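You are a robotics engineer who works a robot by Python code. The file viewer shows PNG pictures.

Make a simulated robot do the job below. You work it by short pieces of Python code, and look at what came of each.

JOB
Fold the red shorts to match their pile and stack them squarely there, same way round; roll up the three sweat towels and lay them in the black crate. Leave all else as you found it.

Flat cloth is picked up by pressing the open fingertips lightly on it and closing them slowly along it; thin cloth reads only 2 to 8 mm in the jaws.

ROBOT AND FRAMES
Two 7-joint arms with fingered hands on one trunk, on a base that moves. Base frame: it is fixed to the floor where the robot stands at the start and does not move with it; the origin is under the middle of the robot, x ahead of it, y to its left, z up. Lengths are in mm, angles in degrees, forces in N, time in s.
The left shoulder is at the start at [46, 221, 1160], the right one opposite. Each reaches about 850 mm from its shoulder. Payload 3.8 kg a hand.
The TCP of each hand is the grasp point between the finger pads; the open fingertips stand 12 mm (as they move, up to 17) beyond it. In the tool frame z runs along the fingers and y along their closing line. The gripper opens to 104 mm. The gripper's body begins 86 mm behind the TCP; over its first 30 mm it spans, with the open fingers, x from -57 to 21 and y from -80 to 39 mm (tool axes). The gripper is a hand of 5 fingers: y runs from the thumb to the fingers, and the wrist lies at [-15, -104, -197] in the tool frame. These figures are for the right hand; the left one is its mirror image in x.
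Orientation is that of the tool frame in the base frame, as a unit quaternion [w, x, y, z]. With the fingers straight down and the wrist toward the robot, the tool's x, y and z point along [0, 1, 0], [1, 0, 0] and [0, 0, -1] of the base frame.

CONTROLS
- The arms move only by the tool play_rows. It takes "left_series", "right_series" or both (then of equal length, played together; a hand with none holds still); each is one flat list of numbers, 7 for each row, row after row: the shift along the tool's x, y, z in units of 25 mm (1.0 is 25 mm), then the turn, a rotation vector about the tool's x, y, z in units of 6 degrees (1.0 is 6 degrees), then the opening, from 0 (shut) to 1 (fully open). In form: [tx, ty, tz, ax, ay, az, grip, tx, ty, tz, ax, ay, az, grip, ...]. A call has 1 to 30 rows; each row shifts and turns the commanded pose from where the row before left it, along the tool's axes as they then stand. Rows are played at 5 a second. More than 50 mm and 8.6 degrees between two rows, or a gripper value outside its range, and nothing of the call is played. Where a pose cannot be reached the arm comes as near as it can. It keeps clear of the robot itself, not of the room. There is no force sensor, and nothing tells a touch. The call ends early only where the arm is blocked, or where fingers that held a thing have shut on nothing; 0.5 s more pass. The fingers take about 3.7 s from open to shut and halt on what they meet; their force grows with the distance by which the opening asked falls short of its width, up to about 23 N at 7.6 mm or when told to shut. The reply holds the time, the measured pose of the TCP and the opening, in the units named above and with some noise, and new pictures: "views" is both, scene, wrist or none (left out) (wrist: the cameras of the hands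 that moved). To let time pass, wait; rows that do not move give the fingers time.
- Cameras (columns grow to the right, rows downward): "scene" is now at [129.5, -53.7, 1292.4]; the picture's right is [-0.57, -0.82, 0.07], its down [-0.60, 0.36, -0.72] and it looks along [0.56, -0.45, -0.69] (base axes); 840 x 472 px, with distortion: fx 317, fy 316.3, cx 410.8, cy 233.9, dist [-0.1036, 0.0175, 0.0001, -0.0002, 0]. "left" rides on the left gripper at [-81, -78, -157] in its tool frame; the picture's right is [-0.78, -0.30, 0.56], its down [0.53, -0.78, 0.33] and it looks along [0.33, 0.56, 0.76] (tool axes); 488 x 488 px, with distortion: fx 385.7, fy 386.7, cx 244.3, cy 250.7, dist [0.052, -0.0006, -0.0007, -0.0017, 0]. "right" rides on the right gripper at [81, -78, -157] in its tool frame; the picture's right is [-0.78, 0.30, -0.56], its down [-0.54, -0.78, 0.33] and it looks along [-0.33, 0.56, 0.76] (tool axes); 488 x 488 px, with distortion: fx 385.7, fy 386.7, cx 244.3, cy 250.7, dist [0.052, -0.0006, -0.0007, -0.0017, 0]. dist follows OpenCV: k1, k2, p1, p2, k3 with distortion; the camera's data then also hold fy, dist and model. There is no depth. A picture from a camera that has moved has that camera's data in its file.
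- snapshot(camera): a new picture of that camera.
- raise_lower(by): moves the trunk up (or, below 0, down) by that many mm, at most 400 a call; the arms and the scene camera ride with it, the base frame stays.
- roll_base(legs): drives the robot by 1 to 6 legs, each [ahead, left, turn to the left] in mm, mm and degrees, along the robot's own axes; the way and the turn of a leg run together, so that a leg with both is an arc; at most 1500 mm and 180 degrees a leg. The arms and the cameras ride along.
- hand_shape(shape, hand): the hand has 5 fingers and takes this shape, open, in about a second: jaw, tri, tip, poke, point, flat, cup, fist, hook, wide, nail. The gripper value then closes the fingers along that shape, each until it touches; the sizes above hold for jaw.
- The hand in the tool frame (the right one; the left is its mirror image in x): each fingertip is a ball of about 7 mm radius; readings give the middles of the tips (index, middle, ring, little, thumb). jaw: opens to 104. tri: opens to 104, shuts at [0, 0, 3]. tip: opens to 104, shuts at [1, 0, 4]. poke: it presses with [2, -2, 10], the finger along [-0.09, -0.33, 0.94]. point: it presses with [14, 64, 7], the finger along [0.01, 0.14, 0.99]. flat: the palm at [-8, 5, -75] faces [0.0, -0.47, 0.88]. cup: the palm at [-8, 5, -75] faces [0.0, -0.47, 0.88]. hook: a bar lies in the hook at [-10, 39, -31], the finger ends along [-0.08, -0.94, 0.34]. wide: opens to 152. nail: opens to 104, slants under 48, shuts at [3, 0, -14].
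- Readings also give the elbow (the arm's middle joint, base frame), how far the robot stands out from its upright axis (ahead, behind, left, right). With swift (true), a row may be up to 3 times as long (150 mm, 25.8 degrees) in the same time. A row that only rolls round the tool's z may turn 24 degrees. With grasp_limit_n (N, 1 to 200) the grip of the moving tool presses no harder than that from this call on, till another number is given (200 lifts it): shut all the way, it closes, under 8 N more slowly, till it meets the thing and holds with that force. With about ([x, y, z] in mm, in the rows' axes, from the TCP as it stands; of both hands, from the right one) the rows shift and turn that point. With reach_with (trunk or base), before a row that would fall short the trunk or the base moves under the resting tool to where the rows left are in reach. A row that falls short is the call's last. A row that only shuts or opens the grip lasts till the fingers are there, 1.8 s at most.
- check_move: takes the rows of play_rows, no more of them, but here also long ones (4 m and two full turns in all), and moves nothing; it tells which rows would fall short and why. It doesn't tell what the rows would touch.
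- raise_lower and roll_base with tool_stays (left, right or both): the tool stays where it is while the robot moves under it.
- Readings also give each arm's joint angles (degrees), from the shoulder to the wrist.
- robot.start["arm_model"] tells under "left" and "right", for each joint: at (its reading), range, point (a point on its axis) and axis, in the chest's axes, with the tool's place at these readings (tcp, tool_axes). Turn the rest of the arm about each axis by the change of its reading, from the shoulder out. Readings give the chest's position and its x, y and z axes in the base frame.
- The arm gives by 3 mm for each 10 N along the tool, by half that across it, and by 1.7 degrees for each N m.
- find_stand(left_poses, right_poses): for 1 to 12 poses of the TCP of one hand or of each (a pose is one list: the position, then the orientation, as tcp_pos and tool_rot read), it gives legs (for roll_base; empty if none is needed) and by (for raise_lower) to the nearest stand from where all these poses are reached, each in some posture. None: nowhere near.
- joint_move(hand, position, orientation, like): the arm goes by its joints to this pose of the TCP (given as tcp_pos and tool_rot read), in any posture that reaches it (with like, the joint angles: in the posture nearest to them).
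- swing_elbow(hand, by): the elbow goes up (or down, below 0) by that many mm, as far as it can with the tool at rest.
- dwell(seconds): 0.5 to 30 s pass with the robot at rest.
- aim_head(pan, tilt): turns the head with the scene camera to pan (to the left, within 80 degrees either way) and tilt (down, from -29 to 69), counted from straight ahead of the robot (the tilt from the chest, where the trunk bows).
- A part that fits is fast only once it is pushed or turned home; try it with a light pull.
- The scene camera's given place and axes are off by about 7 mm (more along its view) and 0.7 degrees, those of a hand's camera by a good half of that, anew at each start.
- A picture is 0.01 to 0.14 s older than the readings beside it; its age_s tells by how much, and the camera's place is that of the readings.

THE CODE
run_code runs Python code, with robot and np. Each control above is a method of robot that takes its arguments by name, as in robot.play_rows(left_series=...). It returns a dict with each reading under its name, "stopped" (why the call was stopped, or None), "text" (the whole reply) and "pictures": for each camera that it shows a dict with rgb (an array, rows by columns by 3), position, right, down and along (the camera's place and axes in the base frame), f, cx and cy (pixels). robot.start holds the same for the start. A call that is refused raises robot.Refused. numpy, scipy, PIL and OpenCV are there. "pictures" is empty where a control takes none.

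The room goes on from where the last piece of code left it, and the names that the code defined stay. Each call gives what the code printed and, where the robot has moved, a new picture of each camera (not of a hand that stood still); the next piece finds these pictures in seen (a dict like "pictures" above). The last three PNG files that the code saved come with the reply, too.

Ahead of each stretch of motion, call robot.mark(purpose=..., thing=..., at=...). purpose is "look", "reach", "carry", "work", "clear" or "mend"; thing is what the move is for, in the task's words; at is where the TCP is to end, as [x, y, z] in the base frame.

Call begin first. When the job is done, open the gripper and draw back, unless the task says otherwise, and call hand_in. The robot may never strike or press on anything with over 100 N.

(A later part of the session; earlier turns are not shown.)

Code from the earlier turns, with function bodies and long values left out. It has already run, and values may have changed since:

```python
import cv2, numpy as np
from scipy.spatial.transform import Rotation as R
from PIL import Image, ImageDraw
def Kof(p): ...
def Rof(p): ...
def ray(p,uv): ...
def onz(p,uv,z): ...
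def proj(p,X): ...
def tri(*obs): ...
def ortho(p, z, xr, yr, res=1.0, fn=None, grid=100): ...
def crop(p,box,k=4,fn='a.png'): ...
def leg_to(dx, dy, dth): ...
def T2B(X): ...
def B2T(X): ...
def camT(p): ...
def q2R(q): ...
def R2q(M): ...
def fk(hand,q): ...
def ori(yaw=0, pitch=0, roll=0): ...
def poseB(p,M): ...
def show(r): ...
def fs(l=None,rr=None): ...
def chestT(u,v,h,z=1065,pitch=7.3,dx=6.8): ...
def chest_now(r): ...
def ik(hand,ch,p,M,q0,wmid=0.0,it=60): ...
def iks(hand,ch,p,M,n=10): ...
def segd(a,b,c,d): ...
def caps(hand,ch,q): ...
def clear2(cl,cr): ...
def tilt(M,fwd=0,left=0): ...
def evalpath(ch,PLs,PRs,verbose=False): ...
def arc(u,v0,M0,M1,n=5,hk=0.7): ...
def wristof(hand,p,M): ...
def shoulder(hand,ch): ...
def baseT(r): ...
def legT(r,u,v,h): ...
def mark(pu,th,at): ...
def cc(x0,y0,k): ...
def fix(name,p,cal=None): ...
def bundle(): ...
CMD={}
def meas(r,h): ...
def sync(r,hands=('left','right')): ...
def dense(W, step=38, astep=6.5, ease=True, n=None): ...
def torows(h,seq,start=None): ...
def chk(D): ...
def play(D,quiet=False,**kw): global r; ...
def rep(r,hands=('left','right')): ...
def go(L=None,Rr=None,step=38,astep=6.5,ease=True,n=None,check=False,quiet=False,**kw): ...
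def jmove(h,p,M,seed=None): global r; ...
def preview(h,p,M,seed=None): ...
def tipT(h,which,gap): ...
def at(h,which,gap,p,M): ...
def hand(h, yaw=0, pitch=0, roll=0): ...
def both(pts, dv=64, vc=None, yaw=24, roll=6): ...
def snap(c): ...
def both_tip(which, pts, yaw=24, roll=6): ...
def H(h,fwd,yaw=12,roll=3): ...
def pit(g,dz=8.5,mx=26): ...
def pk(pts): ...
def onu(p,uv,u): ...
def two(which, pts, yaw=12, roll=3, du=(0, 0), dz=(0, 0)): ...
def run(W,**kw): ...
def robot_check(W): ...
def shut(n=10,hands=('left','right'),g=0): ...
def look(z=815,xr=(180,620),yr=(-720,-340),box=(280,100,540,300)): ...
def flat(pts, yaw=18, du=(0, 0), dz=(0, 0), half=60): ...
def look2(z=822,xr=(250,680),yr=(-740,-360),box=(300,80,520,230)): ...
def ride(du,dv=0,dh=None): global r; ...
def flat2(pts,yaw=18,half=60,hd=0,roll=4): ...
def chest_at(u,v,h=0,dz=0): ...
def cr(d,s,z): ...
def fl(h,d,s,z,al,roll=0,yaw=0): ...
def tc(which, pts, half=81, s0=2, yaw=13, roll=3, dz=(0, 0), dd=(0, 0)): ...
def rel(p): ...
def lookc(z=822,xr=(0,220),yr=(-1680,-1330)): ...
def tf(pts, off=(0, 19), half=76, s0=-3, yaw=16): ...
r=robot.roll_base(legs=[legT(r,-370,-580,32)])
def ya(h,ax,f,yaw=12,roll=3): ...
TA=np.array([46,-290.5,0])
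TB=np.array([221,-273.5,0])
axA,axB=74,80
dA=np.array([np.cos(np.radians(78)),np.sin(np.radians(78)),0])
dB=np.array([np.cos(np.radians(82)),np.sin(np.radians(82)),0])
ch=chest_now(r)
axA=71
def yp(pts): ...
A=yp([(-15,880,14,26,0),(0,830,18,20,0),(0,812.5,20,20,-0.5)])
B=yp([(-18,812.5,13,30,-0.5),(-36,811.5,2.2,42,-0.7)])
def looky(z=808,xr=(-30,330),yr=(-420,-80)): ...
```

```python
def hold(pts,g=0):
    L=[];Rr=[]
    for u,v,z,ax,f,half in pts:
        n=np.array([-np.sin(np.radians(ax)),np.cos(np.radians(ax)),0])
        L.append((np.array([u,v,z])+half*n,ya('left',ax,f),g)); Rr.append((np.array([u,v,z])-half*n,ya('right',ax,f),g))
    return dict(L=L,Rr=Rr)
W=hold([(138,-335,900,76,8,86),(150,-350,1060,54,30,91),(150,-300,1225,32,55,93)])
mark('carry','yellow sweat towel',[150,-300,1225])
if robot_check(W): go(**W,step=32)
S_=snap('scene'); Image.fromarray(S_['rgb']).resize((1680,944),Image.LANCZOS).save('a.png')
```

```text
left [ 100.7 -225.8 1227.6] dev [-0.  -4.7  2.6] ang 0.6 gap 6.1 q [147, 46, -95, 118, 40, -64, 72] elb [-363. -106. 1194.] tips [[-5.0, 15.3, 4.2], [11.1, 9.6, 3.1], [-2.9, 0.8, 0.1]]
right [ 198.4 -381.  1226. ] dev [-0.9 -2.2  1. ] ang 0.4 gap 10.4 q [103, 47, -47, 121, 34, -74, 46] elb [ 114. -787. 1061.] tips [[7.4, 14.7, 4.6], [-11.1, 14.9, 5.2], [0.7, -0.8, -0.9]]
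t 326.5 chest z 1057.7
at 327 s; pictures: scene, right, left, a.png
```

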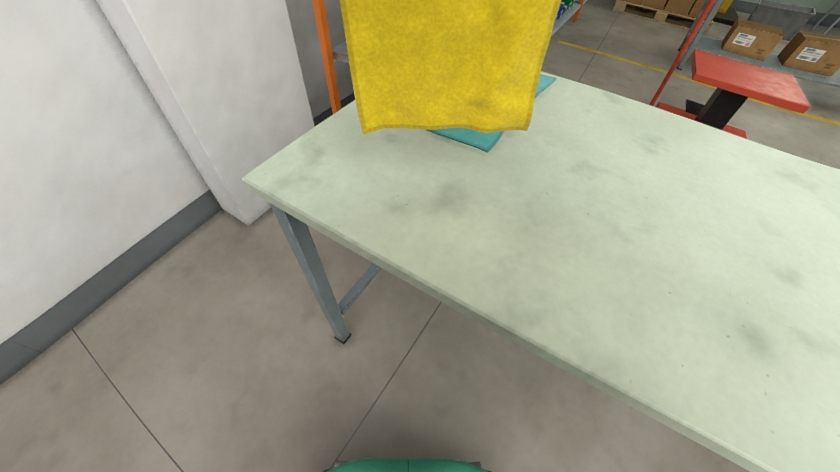

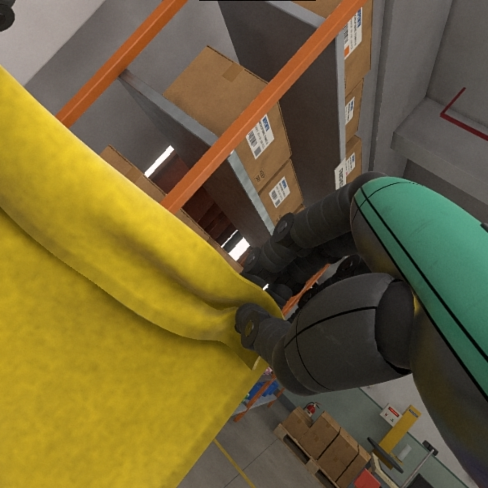

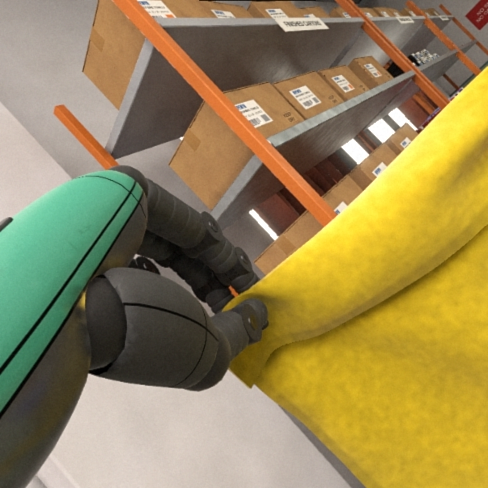

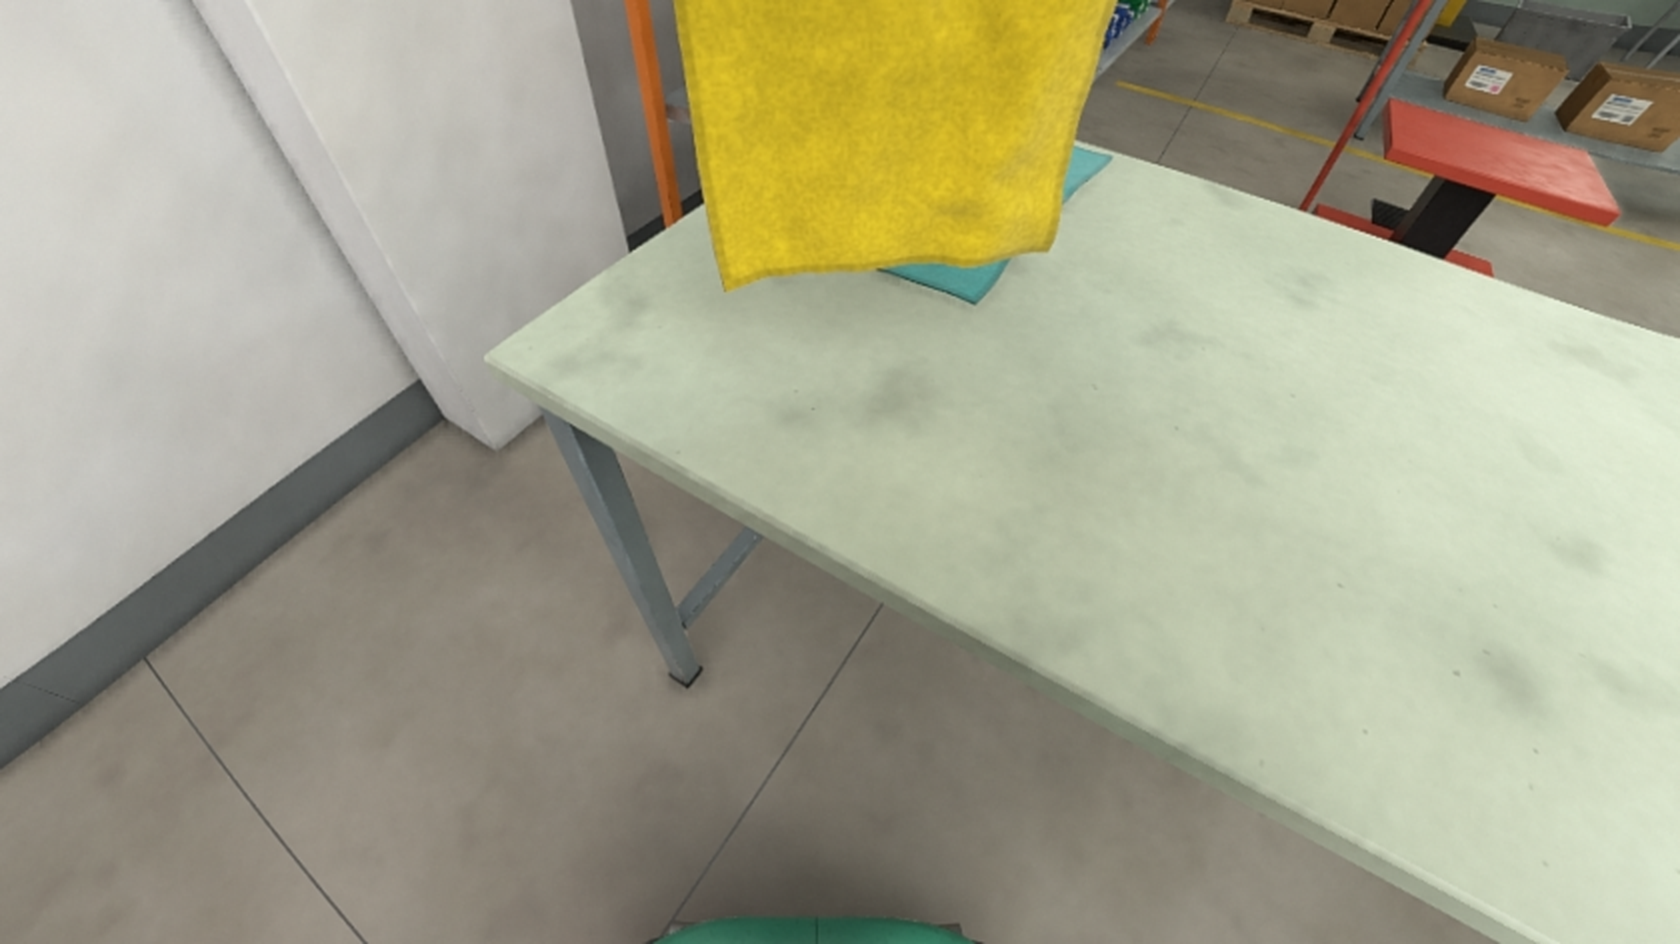

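```python
mark('carry','yellow sweat towel',[130,-665,820])
r=robot.roll_base(legs=[legT(r,-320,-650,0)]); sync(r); print(np.round(baseT(r),1),r['stopped']); rep(r)
vy=float(baseT(r)[1])
W=hold([(430,vy,1232,0,60,90),(540,vy,1215,0,62,90)])
W2=hold([(515,vy,1150,0,58,90),(420,vy,1035,0,45,90),(290,vy,915,0,26,90),(180,vy,850,0,10,90),(125,vy,828,0,3,90)])
if robot_check(dict(L=W['L']+W2['L'],Rr=W['Rr']+W2['Rr'])):
    go(**W,step=34,quiet=True); go(**W2,step=32)
S_=snap('scene'); Image.fromarray(S_['rgb']).resize((1680,944),Image.LANCZOS).save('a.png')
Lp=snap('left'); Rp=snap('right')
Image.fromarray(np.hstack([ortho(fix(n,p),808,(40,580),(vy-200,vy+200),0.65,None,50) for n,p in (('left',Lp),('scene',S_),('right',Rp))])).save('b.png')
```

```text
[-326.1 -651.1    0.4] None
left [ 260.2 -582.6 1227.3] dev [0. 0. 0.] ang 0.0 gap 5.0 q [147, 46, -95, 118, 40, -64, 73] elb [ -74. -236. 1194.] tips [[-5.0, 15.3, 4.2], [11.1, 8.6, 3.7], [-4.0, 0.2, 0.0]]
right [ 262.2 -765.1 1225.8] dev [0. 0. 0.] ang 0.0 gap 10.4 q [103, 47, -47, 121, 33, -74, 46] elb [  -22. -1067.  1060.] tips [[7.4, 14.7, 4.6], [-10.7, 16.0, 4.9], [0.4, -0.2, -0.8]]
t 330.6 chest z 1057.5
left [ 124.3 -561.1  828.4] dev [-0.7 -0.   0.4] ang 0.3 gap 4.3 q [117, 56, -108, 139, 49, -68, 82] elb [ -59. -200. 1079.] tips [[-6.5, 14.7, 4.5], [9.7, 6.9, 3.0], [-5.5, 0.1, 0.3]]
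right [ 124.3 -740.3  828. ] dev [-0.7  0.8  0. ] ang 0.2 gap 7.2 q [68, 55, -60, 140, 40, -84, 64] elb [  -80. -1094.   946.] tips [[5.8, 14.0, 4.3], [-10.5, 12.5, 3.6], [-0.3, -1.0, -0.2]]
t 338.7 chest z 1058.3
at 339 s; pictures: scene, right, left, a.png, b.png
```

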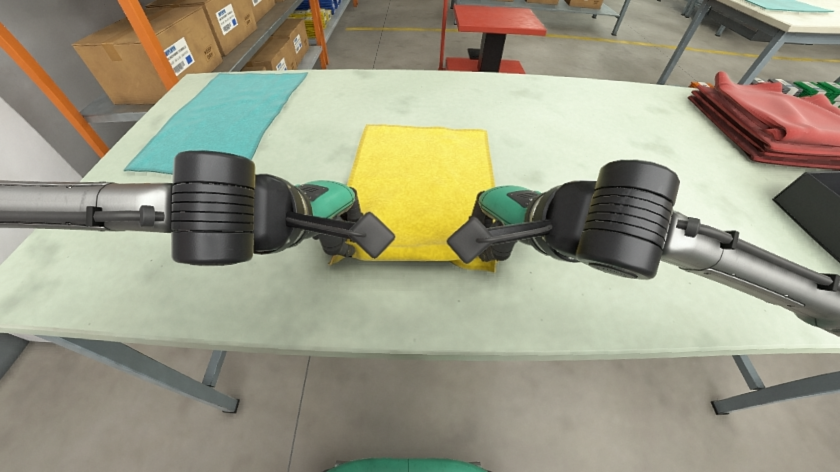

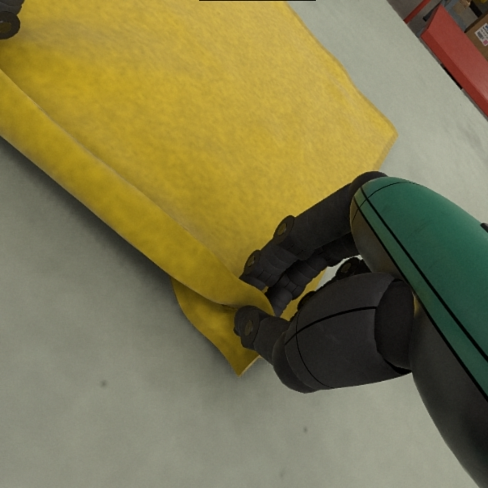

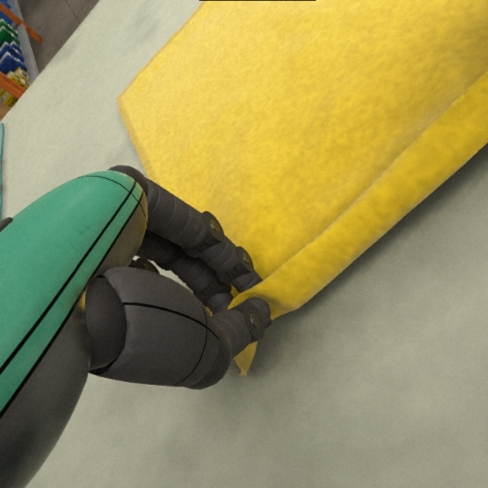

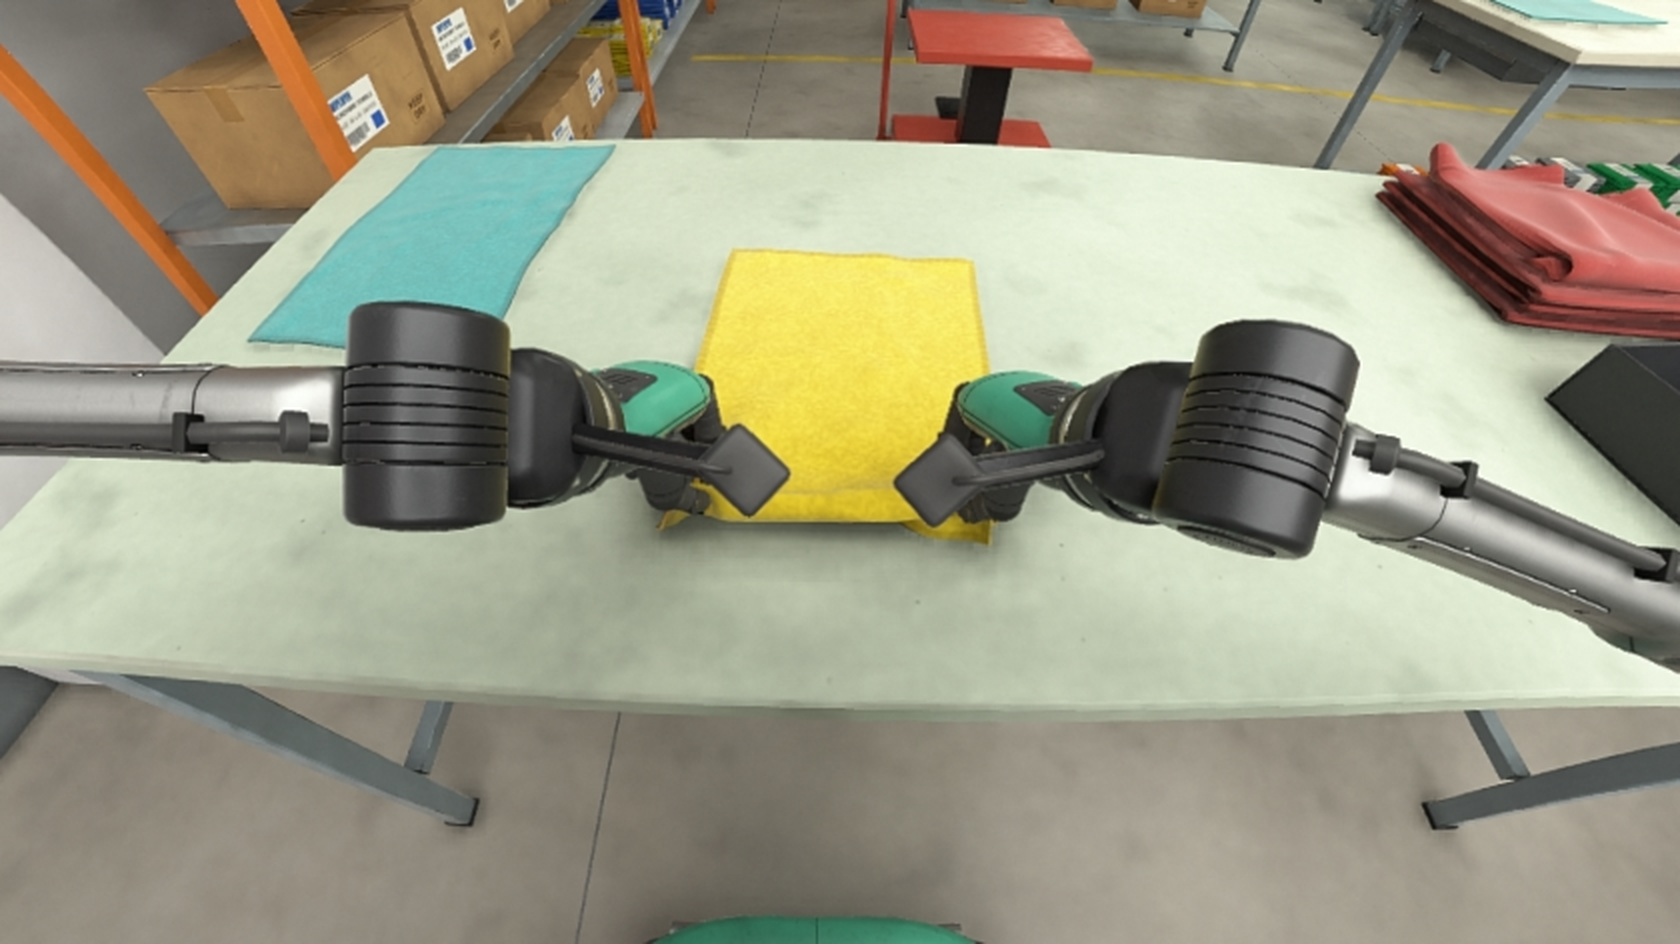

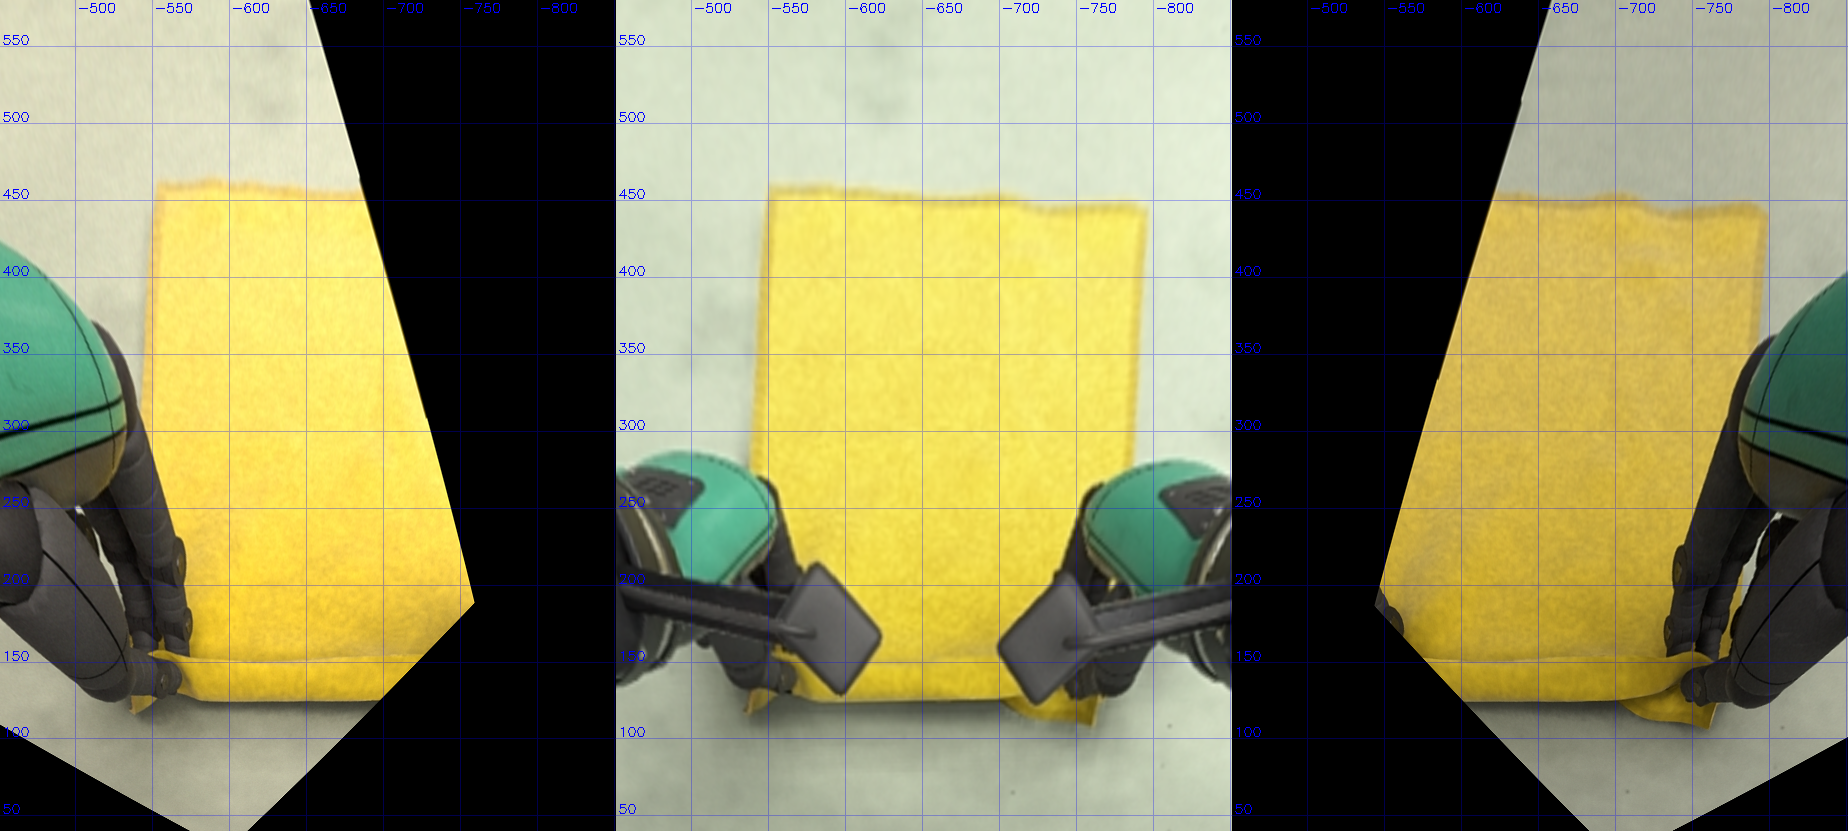

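```python
W=two('thumb',[(117,vy,92,814,3,3),(114,vy,93,812.5,6,20),(106,vy,93,812.5,9,42)],dz=(-0.5,0))
mark('work','yellow sweat towel',W['Rr'][-1][0])
if robot_check(W): go(**W,step=12)
def lookw(z=808,xr=(20,300),w=170,res=0.4):
    Lp=snap('left'); Rp=snap('right')
    Image.fromarray(np.hstack([Lp['rgb'],Rp['rgb']])).resize((1952,976),Image.LANCZOS).save('a.png')
    Image.fromarray(np.hstack([ortho(fix(n,p),z,xr,(vy-w,vy+w),res,None,50) for n,p in (('left',Lp),('right',Rp))])).save('b.png')
lookw()
```

```text
left [ 131.5 -563.4  820. ] dev [-1.1  0.3  0.7] ang 0.4 gap 40.3 q [116, 55, -111, 140, 38, -68, 87] elb [ -55. -203. 1072.] tips [[-5.7, 26.8, 3.9], [11.3, 28.4, 4.1], [0.4, -27.2, 2.6]]
right [ 132.7 -738.1  822.4] dev [0.1 0.4 2.6] ang 0.2 gap 46.4 q [65, 56, -62, 141, 30, -82, 65] elb [  -85. -1095.   940.] tips [[5.2, 27.8, 4.1], [-11.0, 27.9, 3.8], [-0.1, -33.7, 2.9]]
t 341.3 chest z 1058.5
at 341 s; pictures: scene, right, left, a.png, b.png
```

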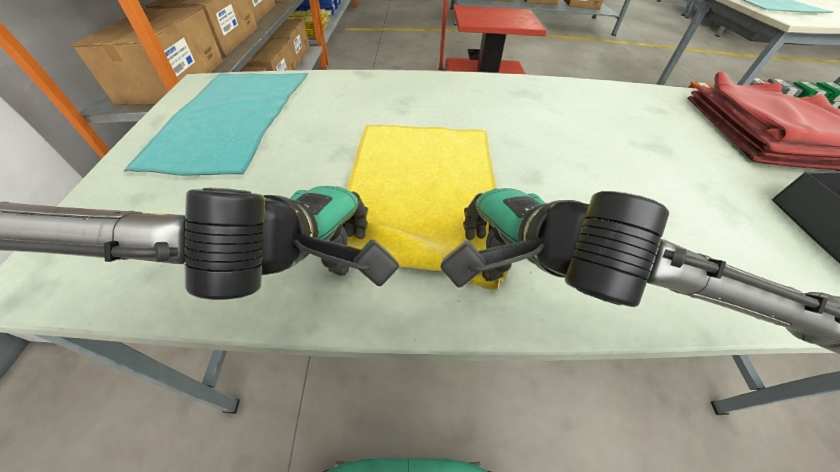

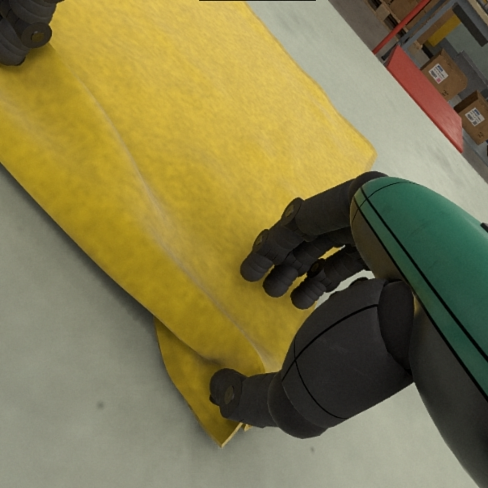

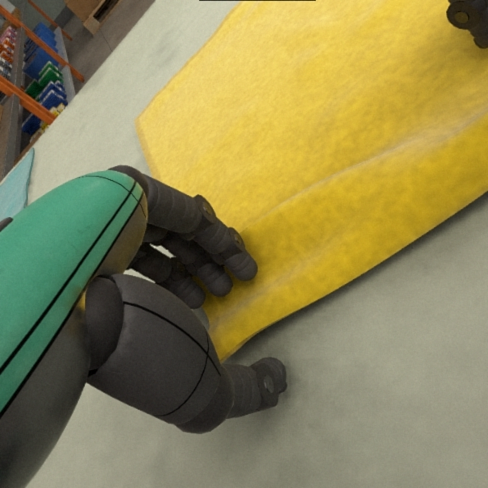

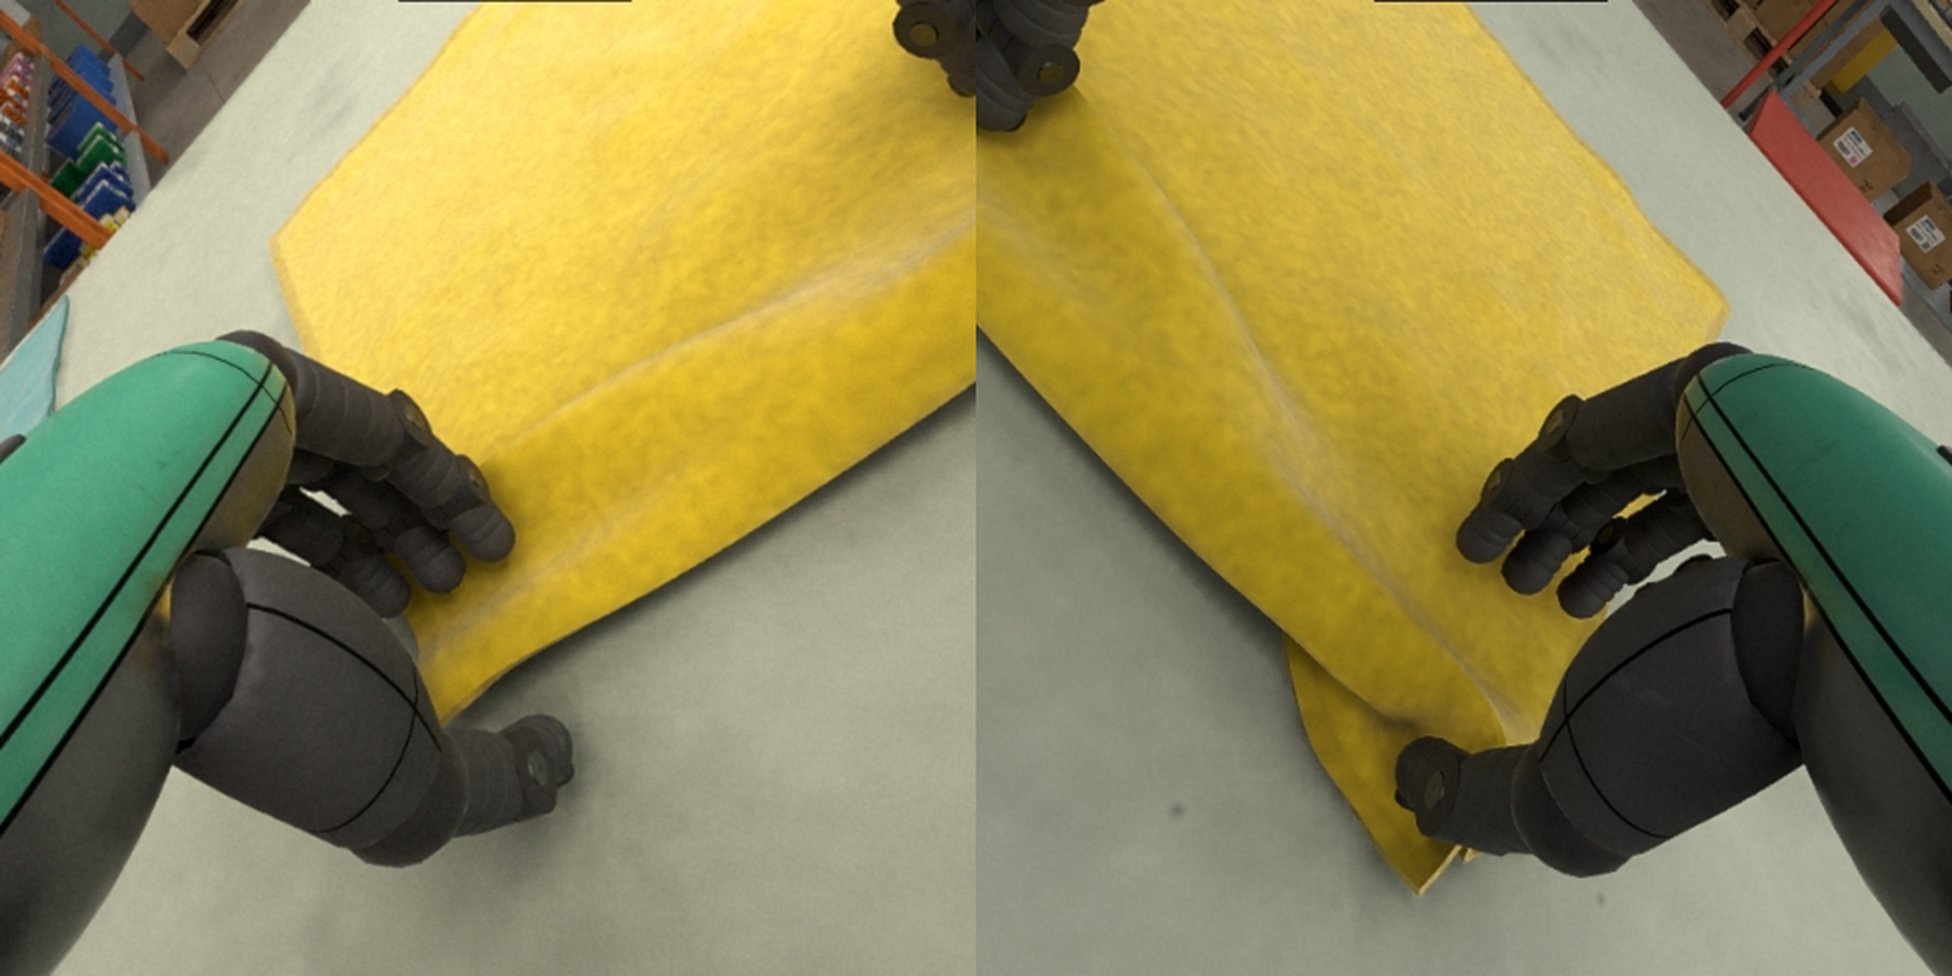

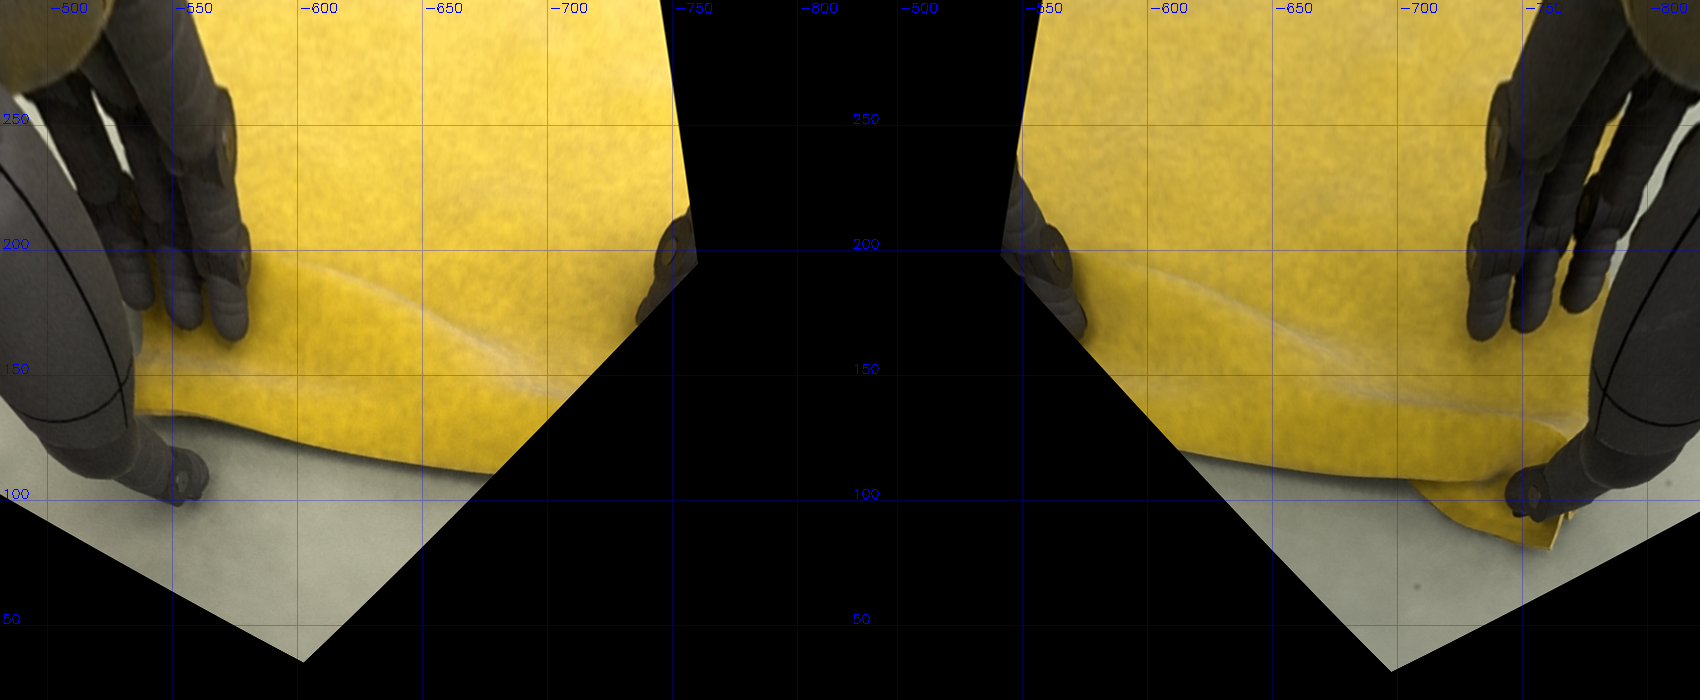

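```python
def enh(p,box,k,fn):
    im=np.array(Image.fromarray(p['rgb']).crop(box).resize(((box[2]-box[0])*k,(box[3]-box[1])*k),Image.LANCZOS)).astype(float)
    g=im[...,0]*0.5+im[...,1]*0.5; m=(im[...,0]-im[...,2])>50; lo,hi=np.percentile(g[m],[0.5,99.5])
    o=np.clip((g-lo)/(hi-lo),0,1)*255; out=np.where(m[...,None],np.stack([o,o*0.9,o*0.3],-1),im*0.8)
    Image.fromarray(out.astype(np.uint8)).save(fn)
Lp=snap('left'); Rp=snap('right'); S_=snap('scene')
enh(Lp,(190,90,488,400),4,'a.png'); enh(Rp,(0,20,320,460),3,'b.png'); enh(S_,(320,190,520,300),8,'c.png')
```

```text
at 341 s; pictures: a.png, b.png, c.png
```

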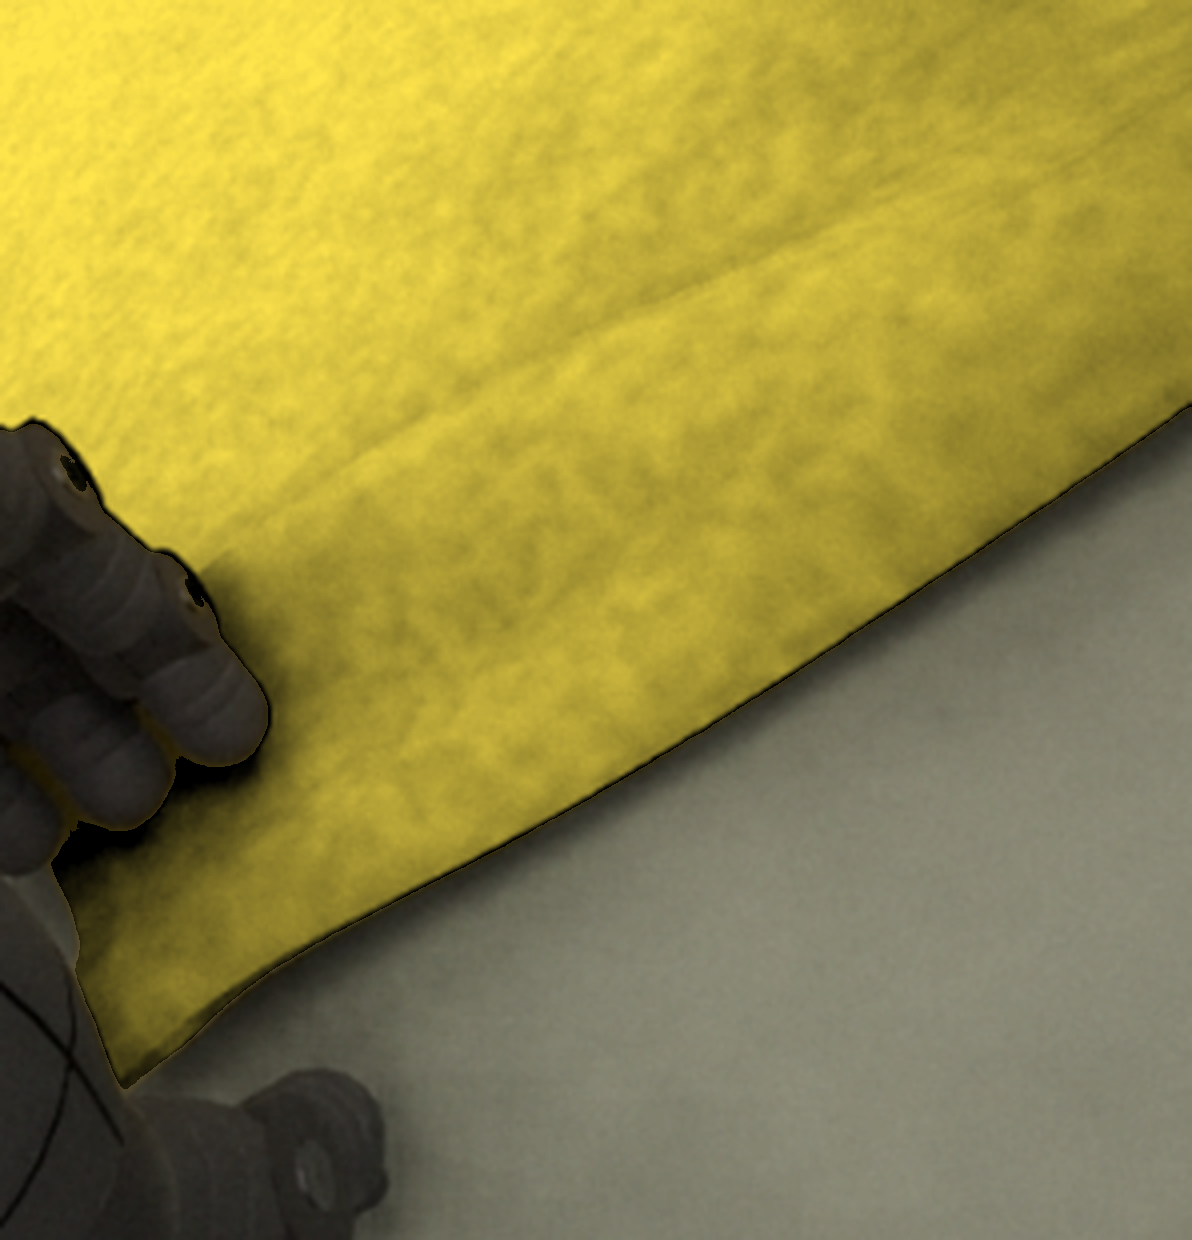

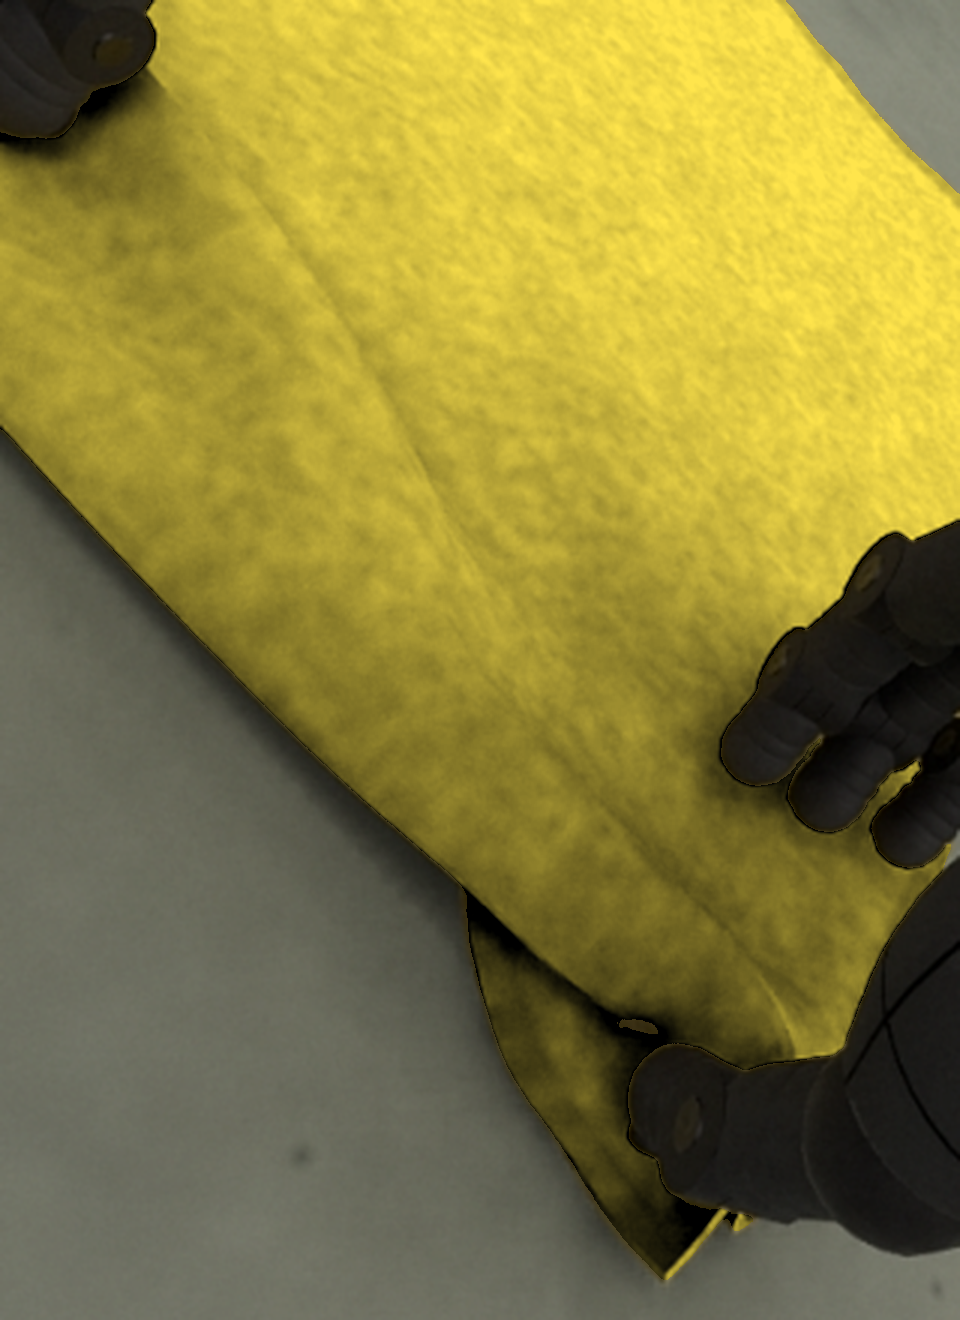

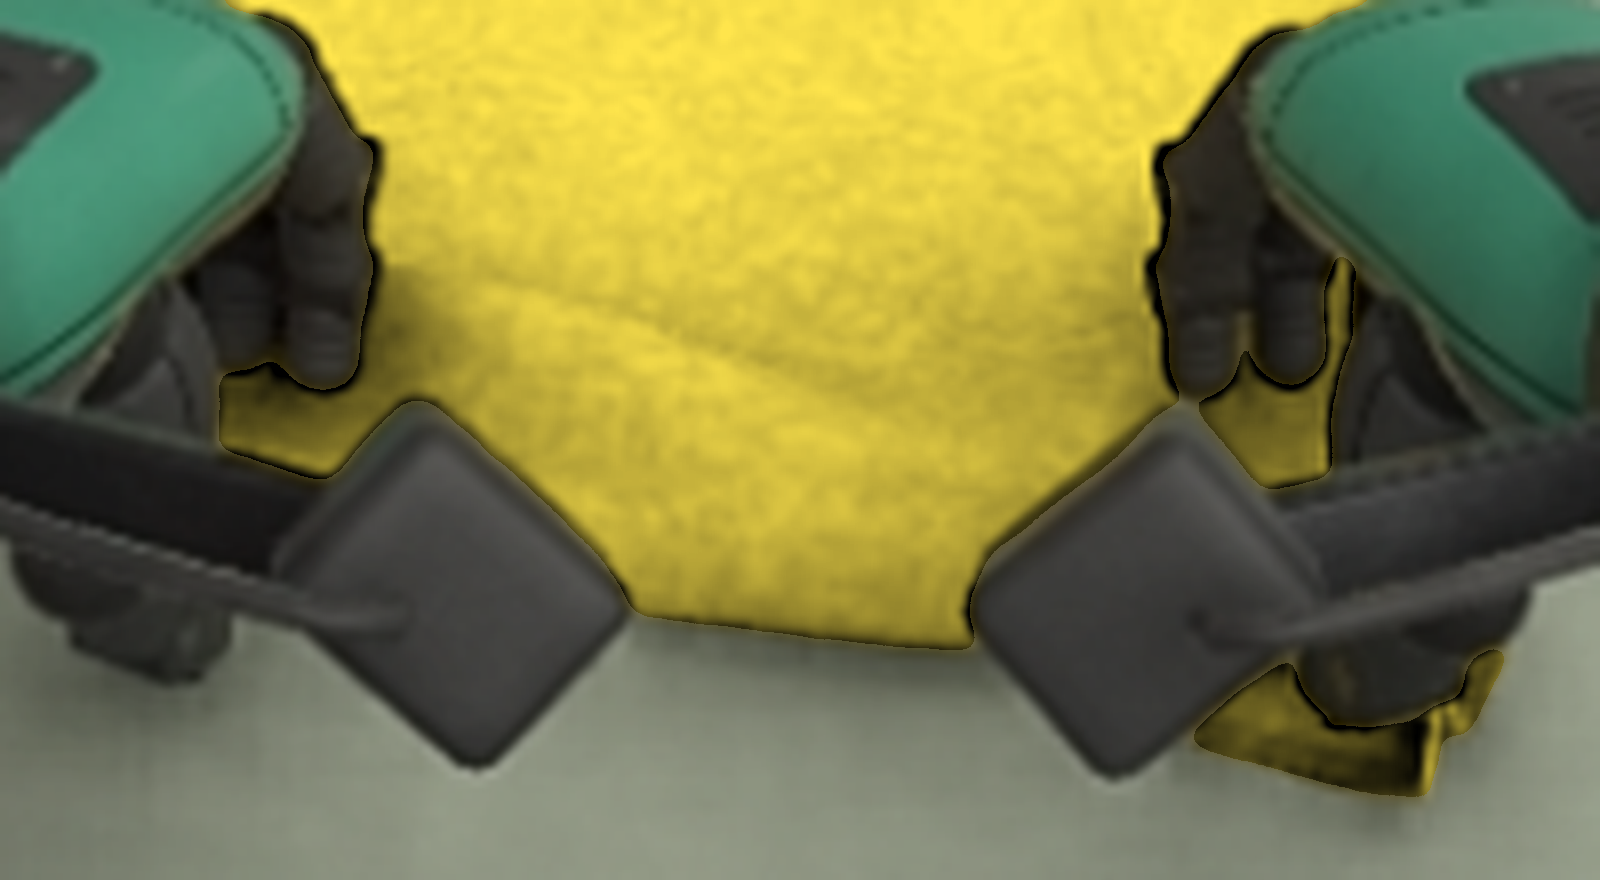

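```python
ML=H('left',1.5,12,5); MR=H('right',1.5,12,4)
tR=np.array([106,vy-93,812.5]); tL=np.array([142.,-546,812.])
L=[at('left','thumb',44,[112,vy+96,835],H('left',7,12,4)),at('left','thumb',49,tL+[0,0,24],ML),at('left','thumb',49,tL,ML)]
Rr=[at('right','thumb',44,tR,H('right',9)),at('right','thumb',50,tR,H('right',6)),at('right','thumb',50,tR,MR)]
fL=L[-1][0]+ML@tipT('left','mid',49); fR=Rr[-1][0]+MR@tipT('right','mid',50); print(fL,fR)
L2=[at('left','mid',104,fL,H('left',0.6,12,5))]; R2_=[at('right','mid',90,fR,H('right',0.6,12,4))]
mark('work','yellow sweat towel',R2_[-1][0])
if robot_check(dict(L=L+L2,Rr=Rr+R2_)):
    go(L=L,Rr=Rr,step=16); go(L=L2,Rr=R2_)
lookw(xr=(0,280))
```

```text
[ 204.1 -556.7  812.6] [ 169.1 -733.2  813.2]
left [ 172.2 -551.7  818.4] dev [-0.6  0.6  2.5] ang 0.1 gap 48.6 q [117, 55, -109, 128, 53, -59, 75] elb [ -56. -202. 1077.] tips [[-6.1, 32.4, 3.6], [11.3, 32.3, 4.2], [-0.1, -31.5, 2.9]]
right [ 136.4 -737.9  818.5] dev [-0.8 -0.3  2.1] ang 0.2 gap 50.0 q [67, 54, -60, 136, 41, -82, 62] elb [  -77. -1089.   941.] tips [[6.0, 32.1, 3.4], [-10.6, 32.2, 4.4], [-0.1, -33.7, 2.9]]
t 343.1 chest z 1058.8
left [ 146.1 -545.6  817.4] dev [0.2 1.  1.3] ang 0.3 gap 101.5 q [117, 59, -109, 134, 52, -61, 76] elb [ -69. -191. 1073.] tips [[-5.7, 57.9, 2.5], [10.9, 60.0, 4.8], [0.2, -60.0, 2.0]]
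right [ 117.5 -742.   818.1] dev [-0.3 -0.2  1.4] ang 0.1 gap 89.3 q [67, 56, -60, 140, 42, -83, 64] elb [  -84. -1097.   947.] tips [[6.1, 51.7, 4.4], [-11.0, 53.2, 4.1], [-0.1, -54.8, 1.4]]
t 346.0 chest z 1057.6
at 346 s; pictures: scene, right, left, a.png, b.png
```

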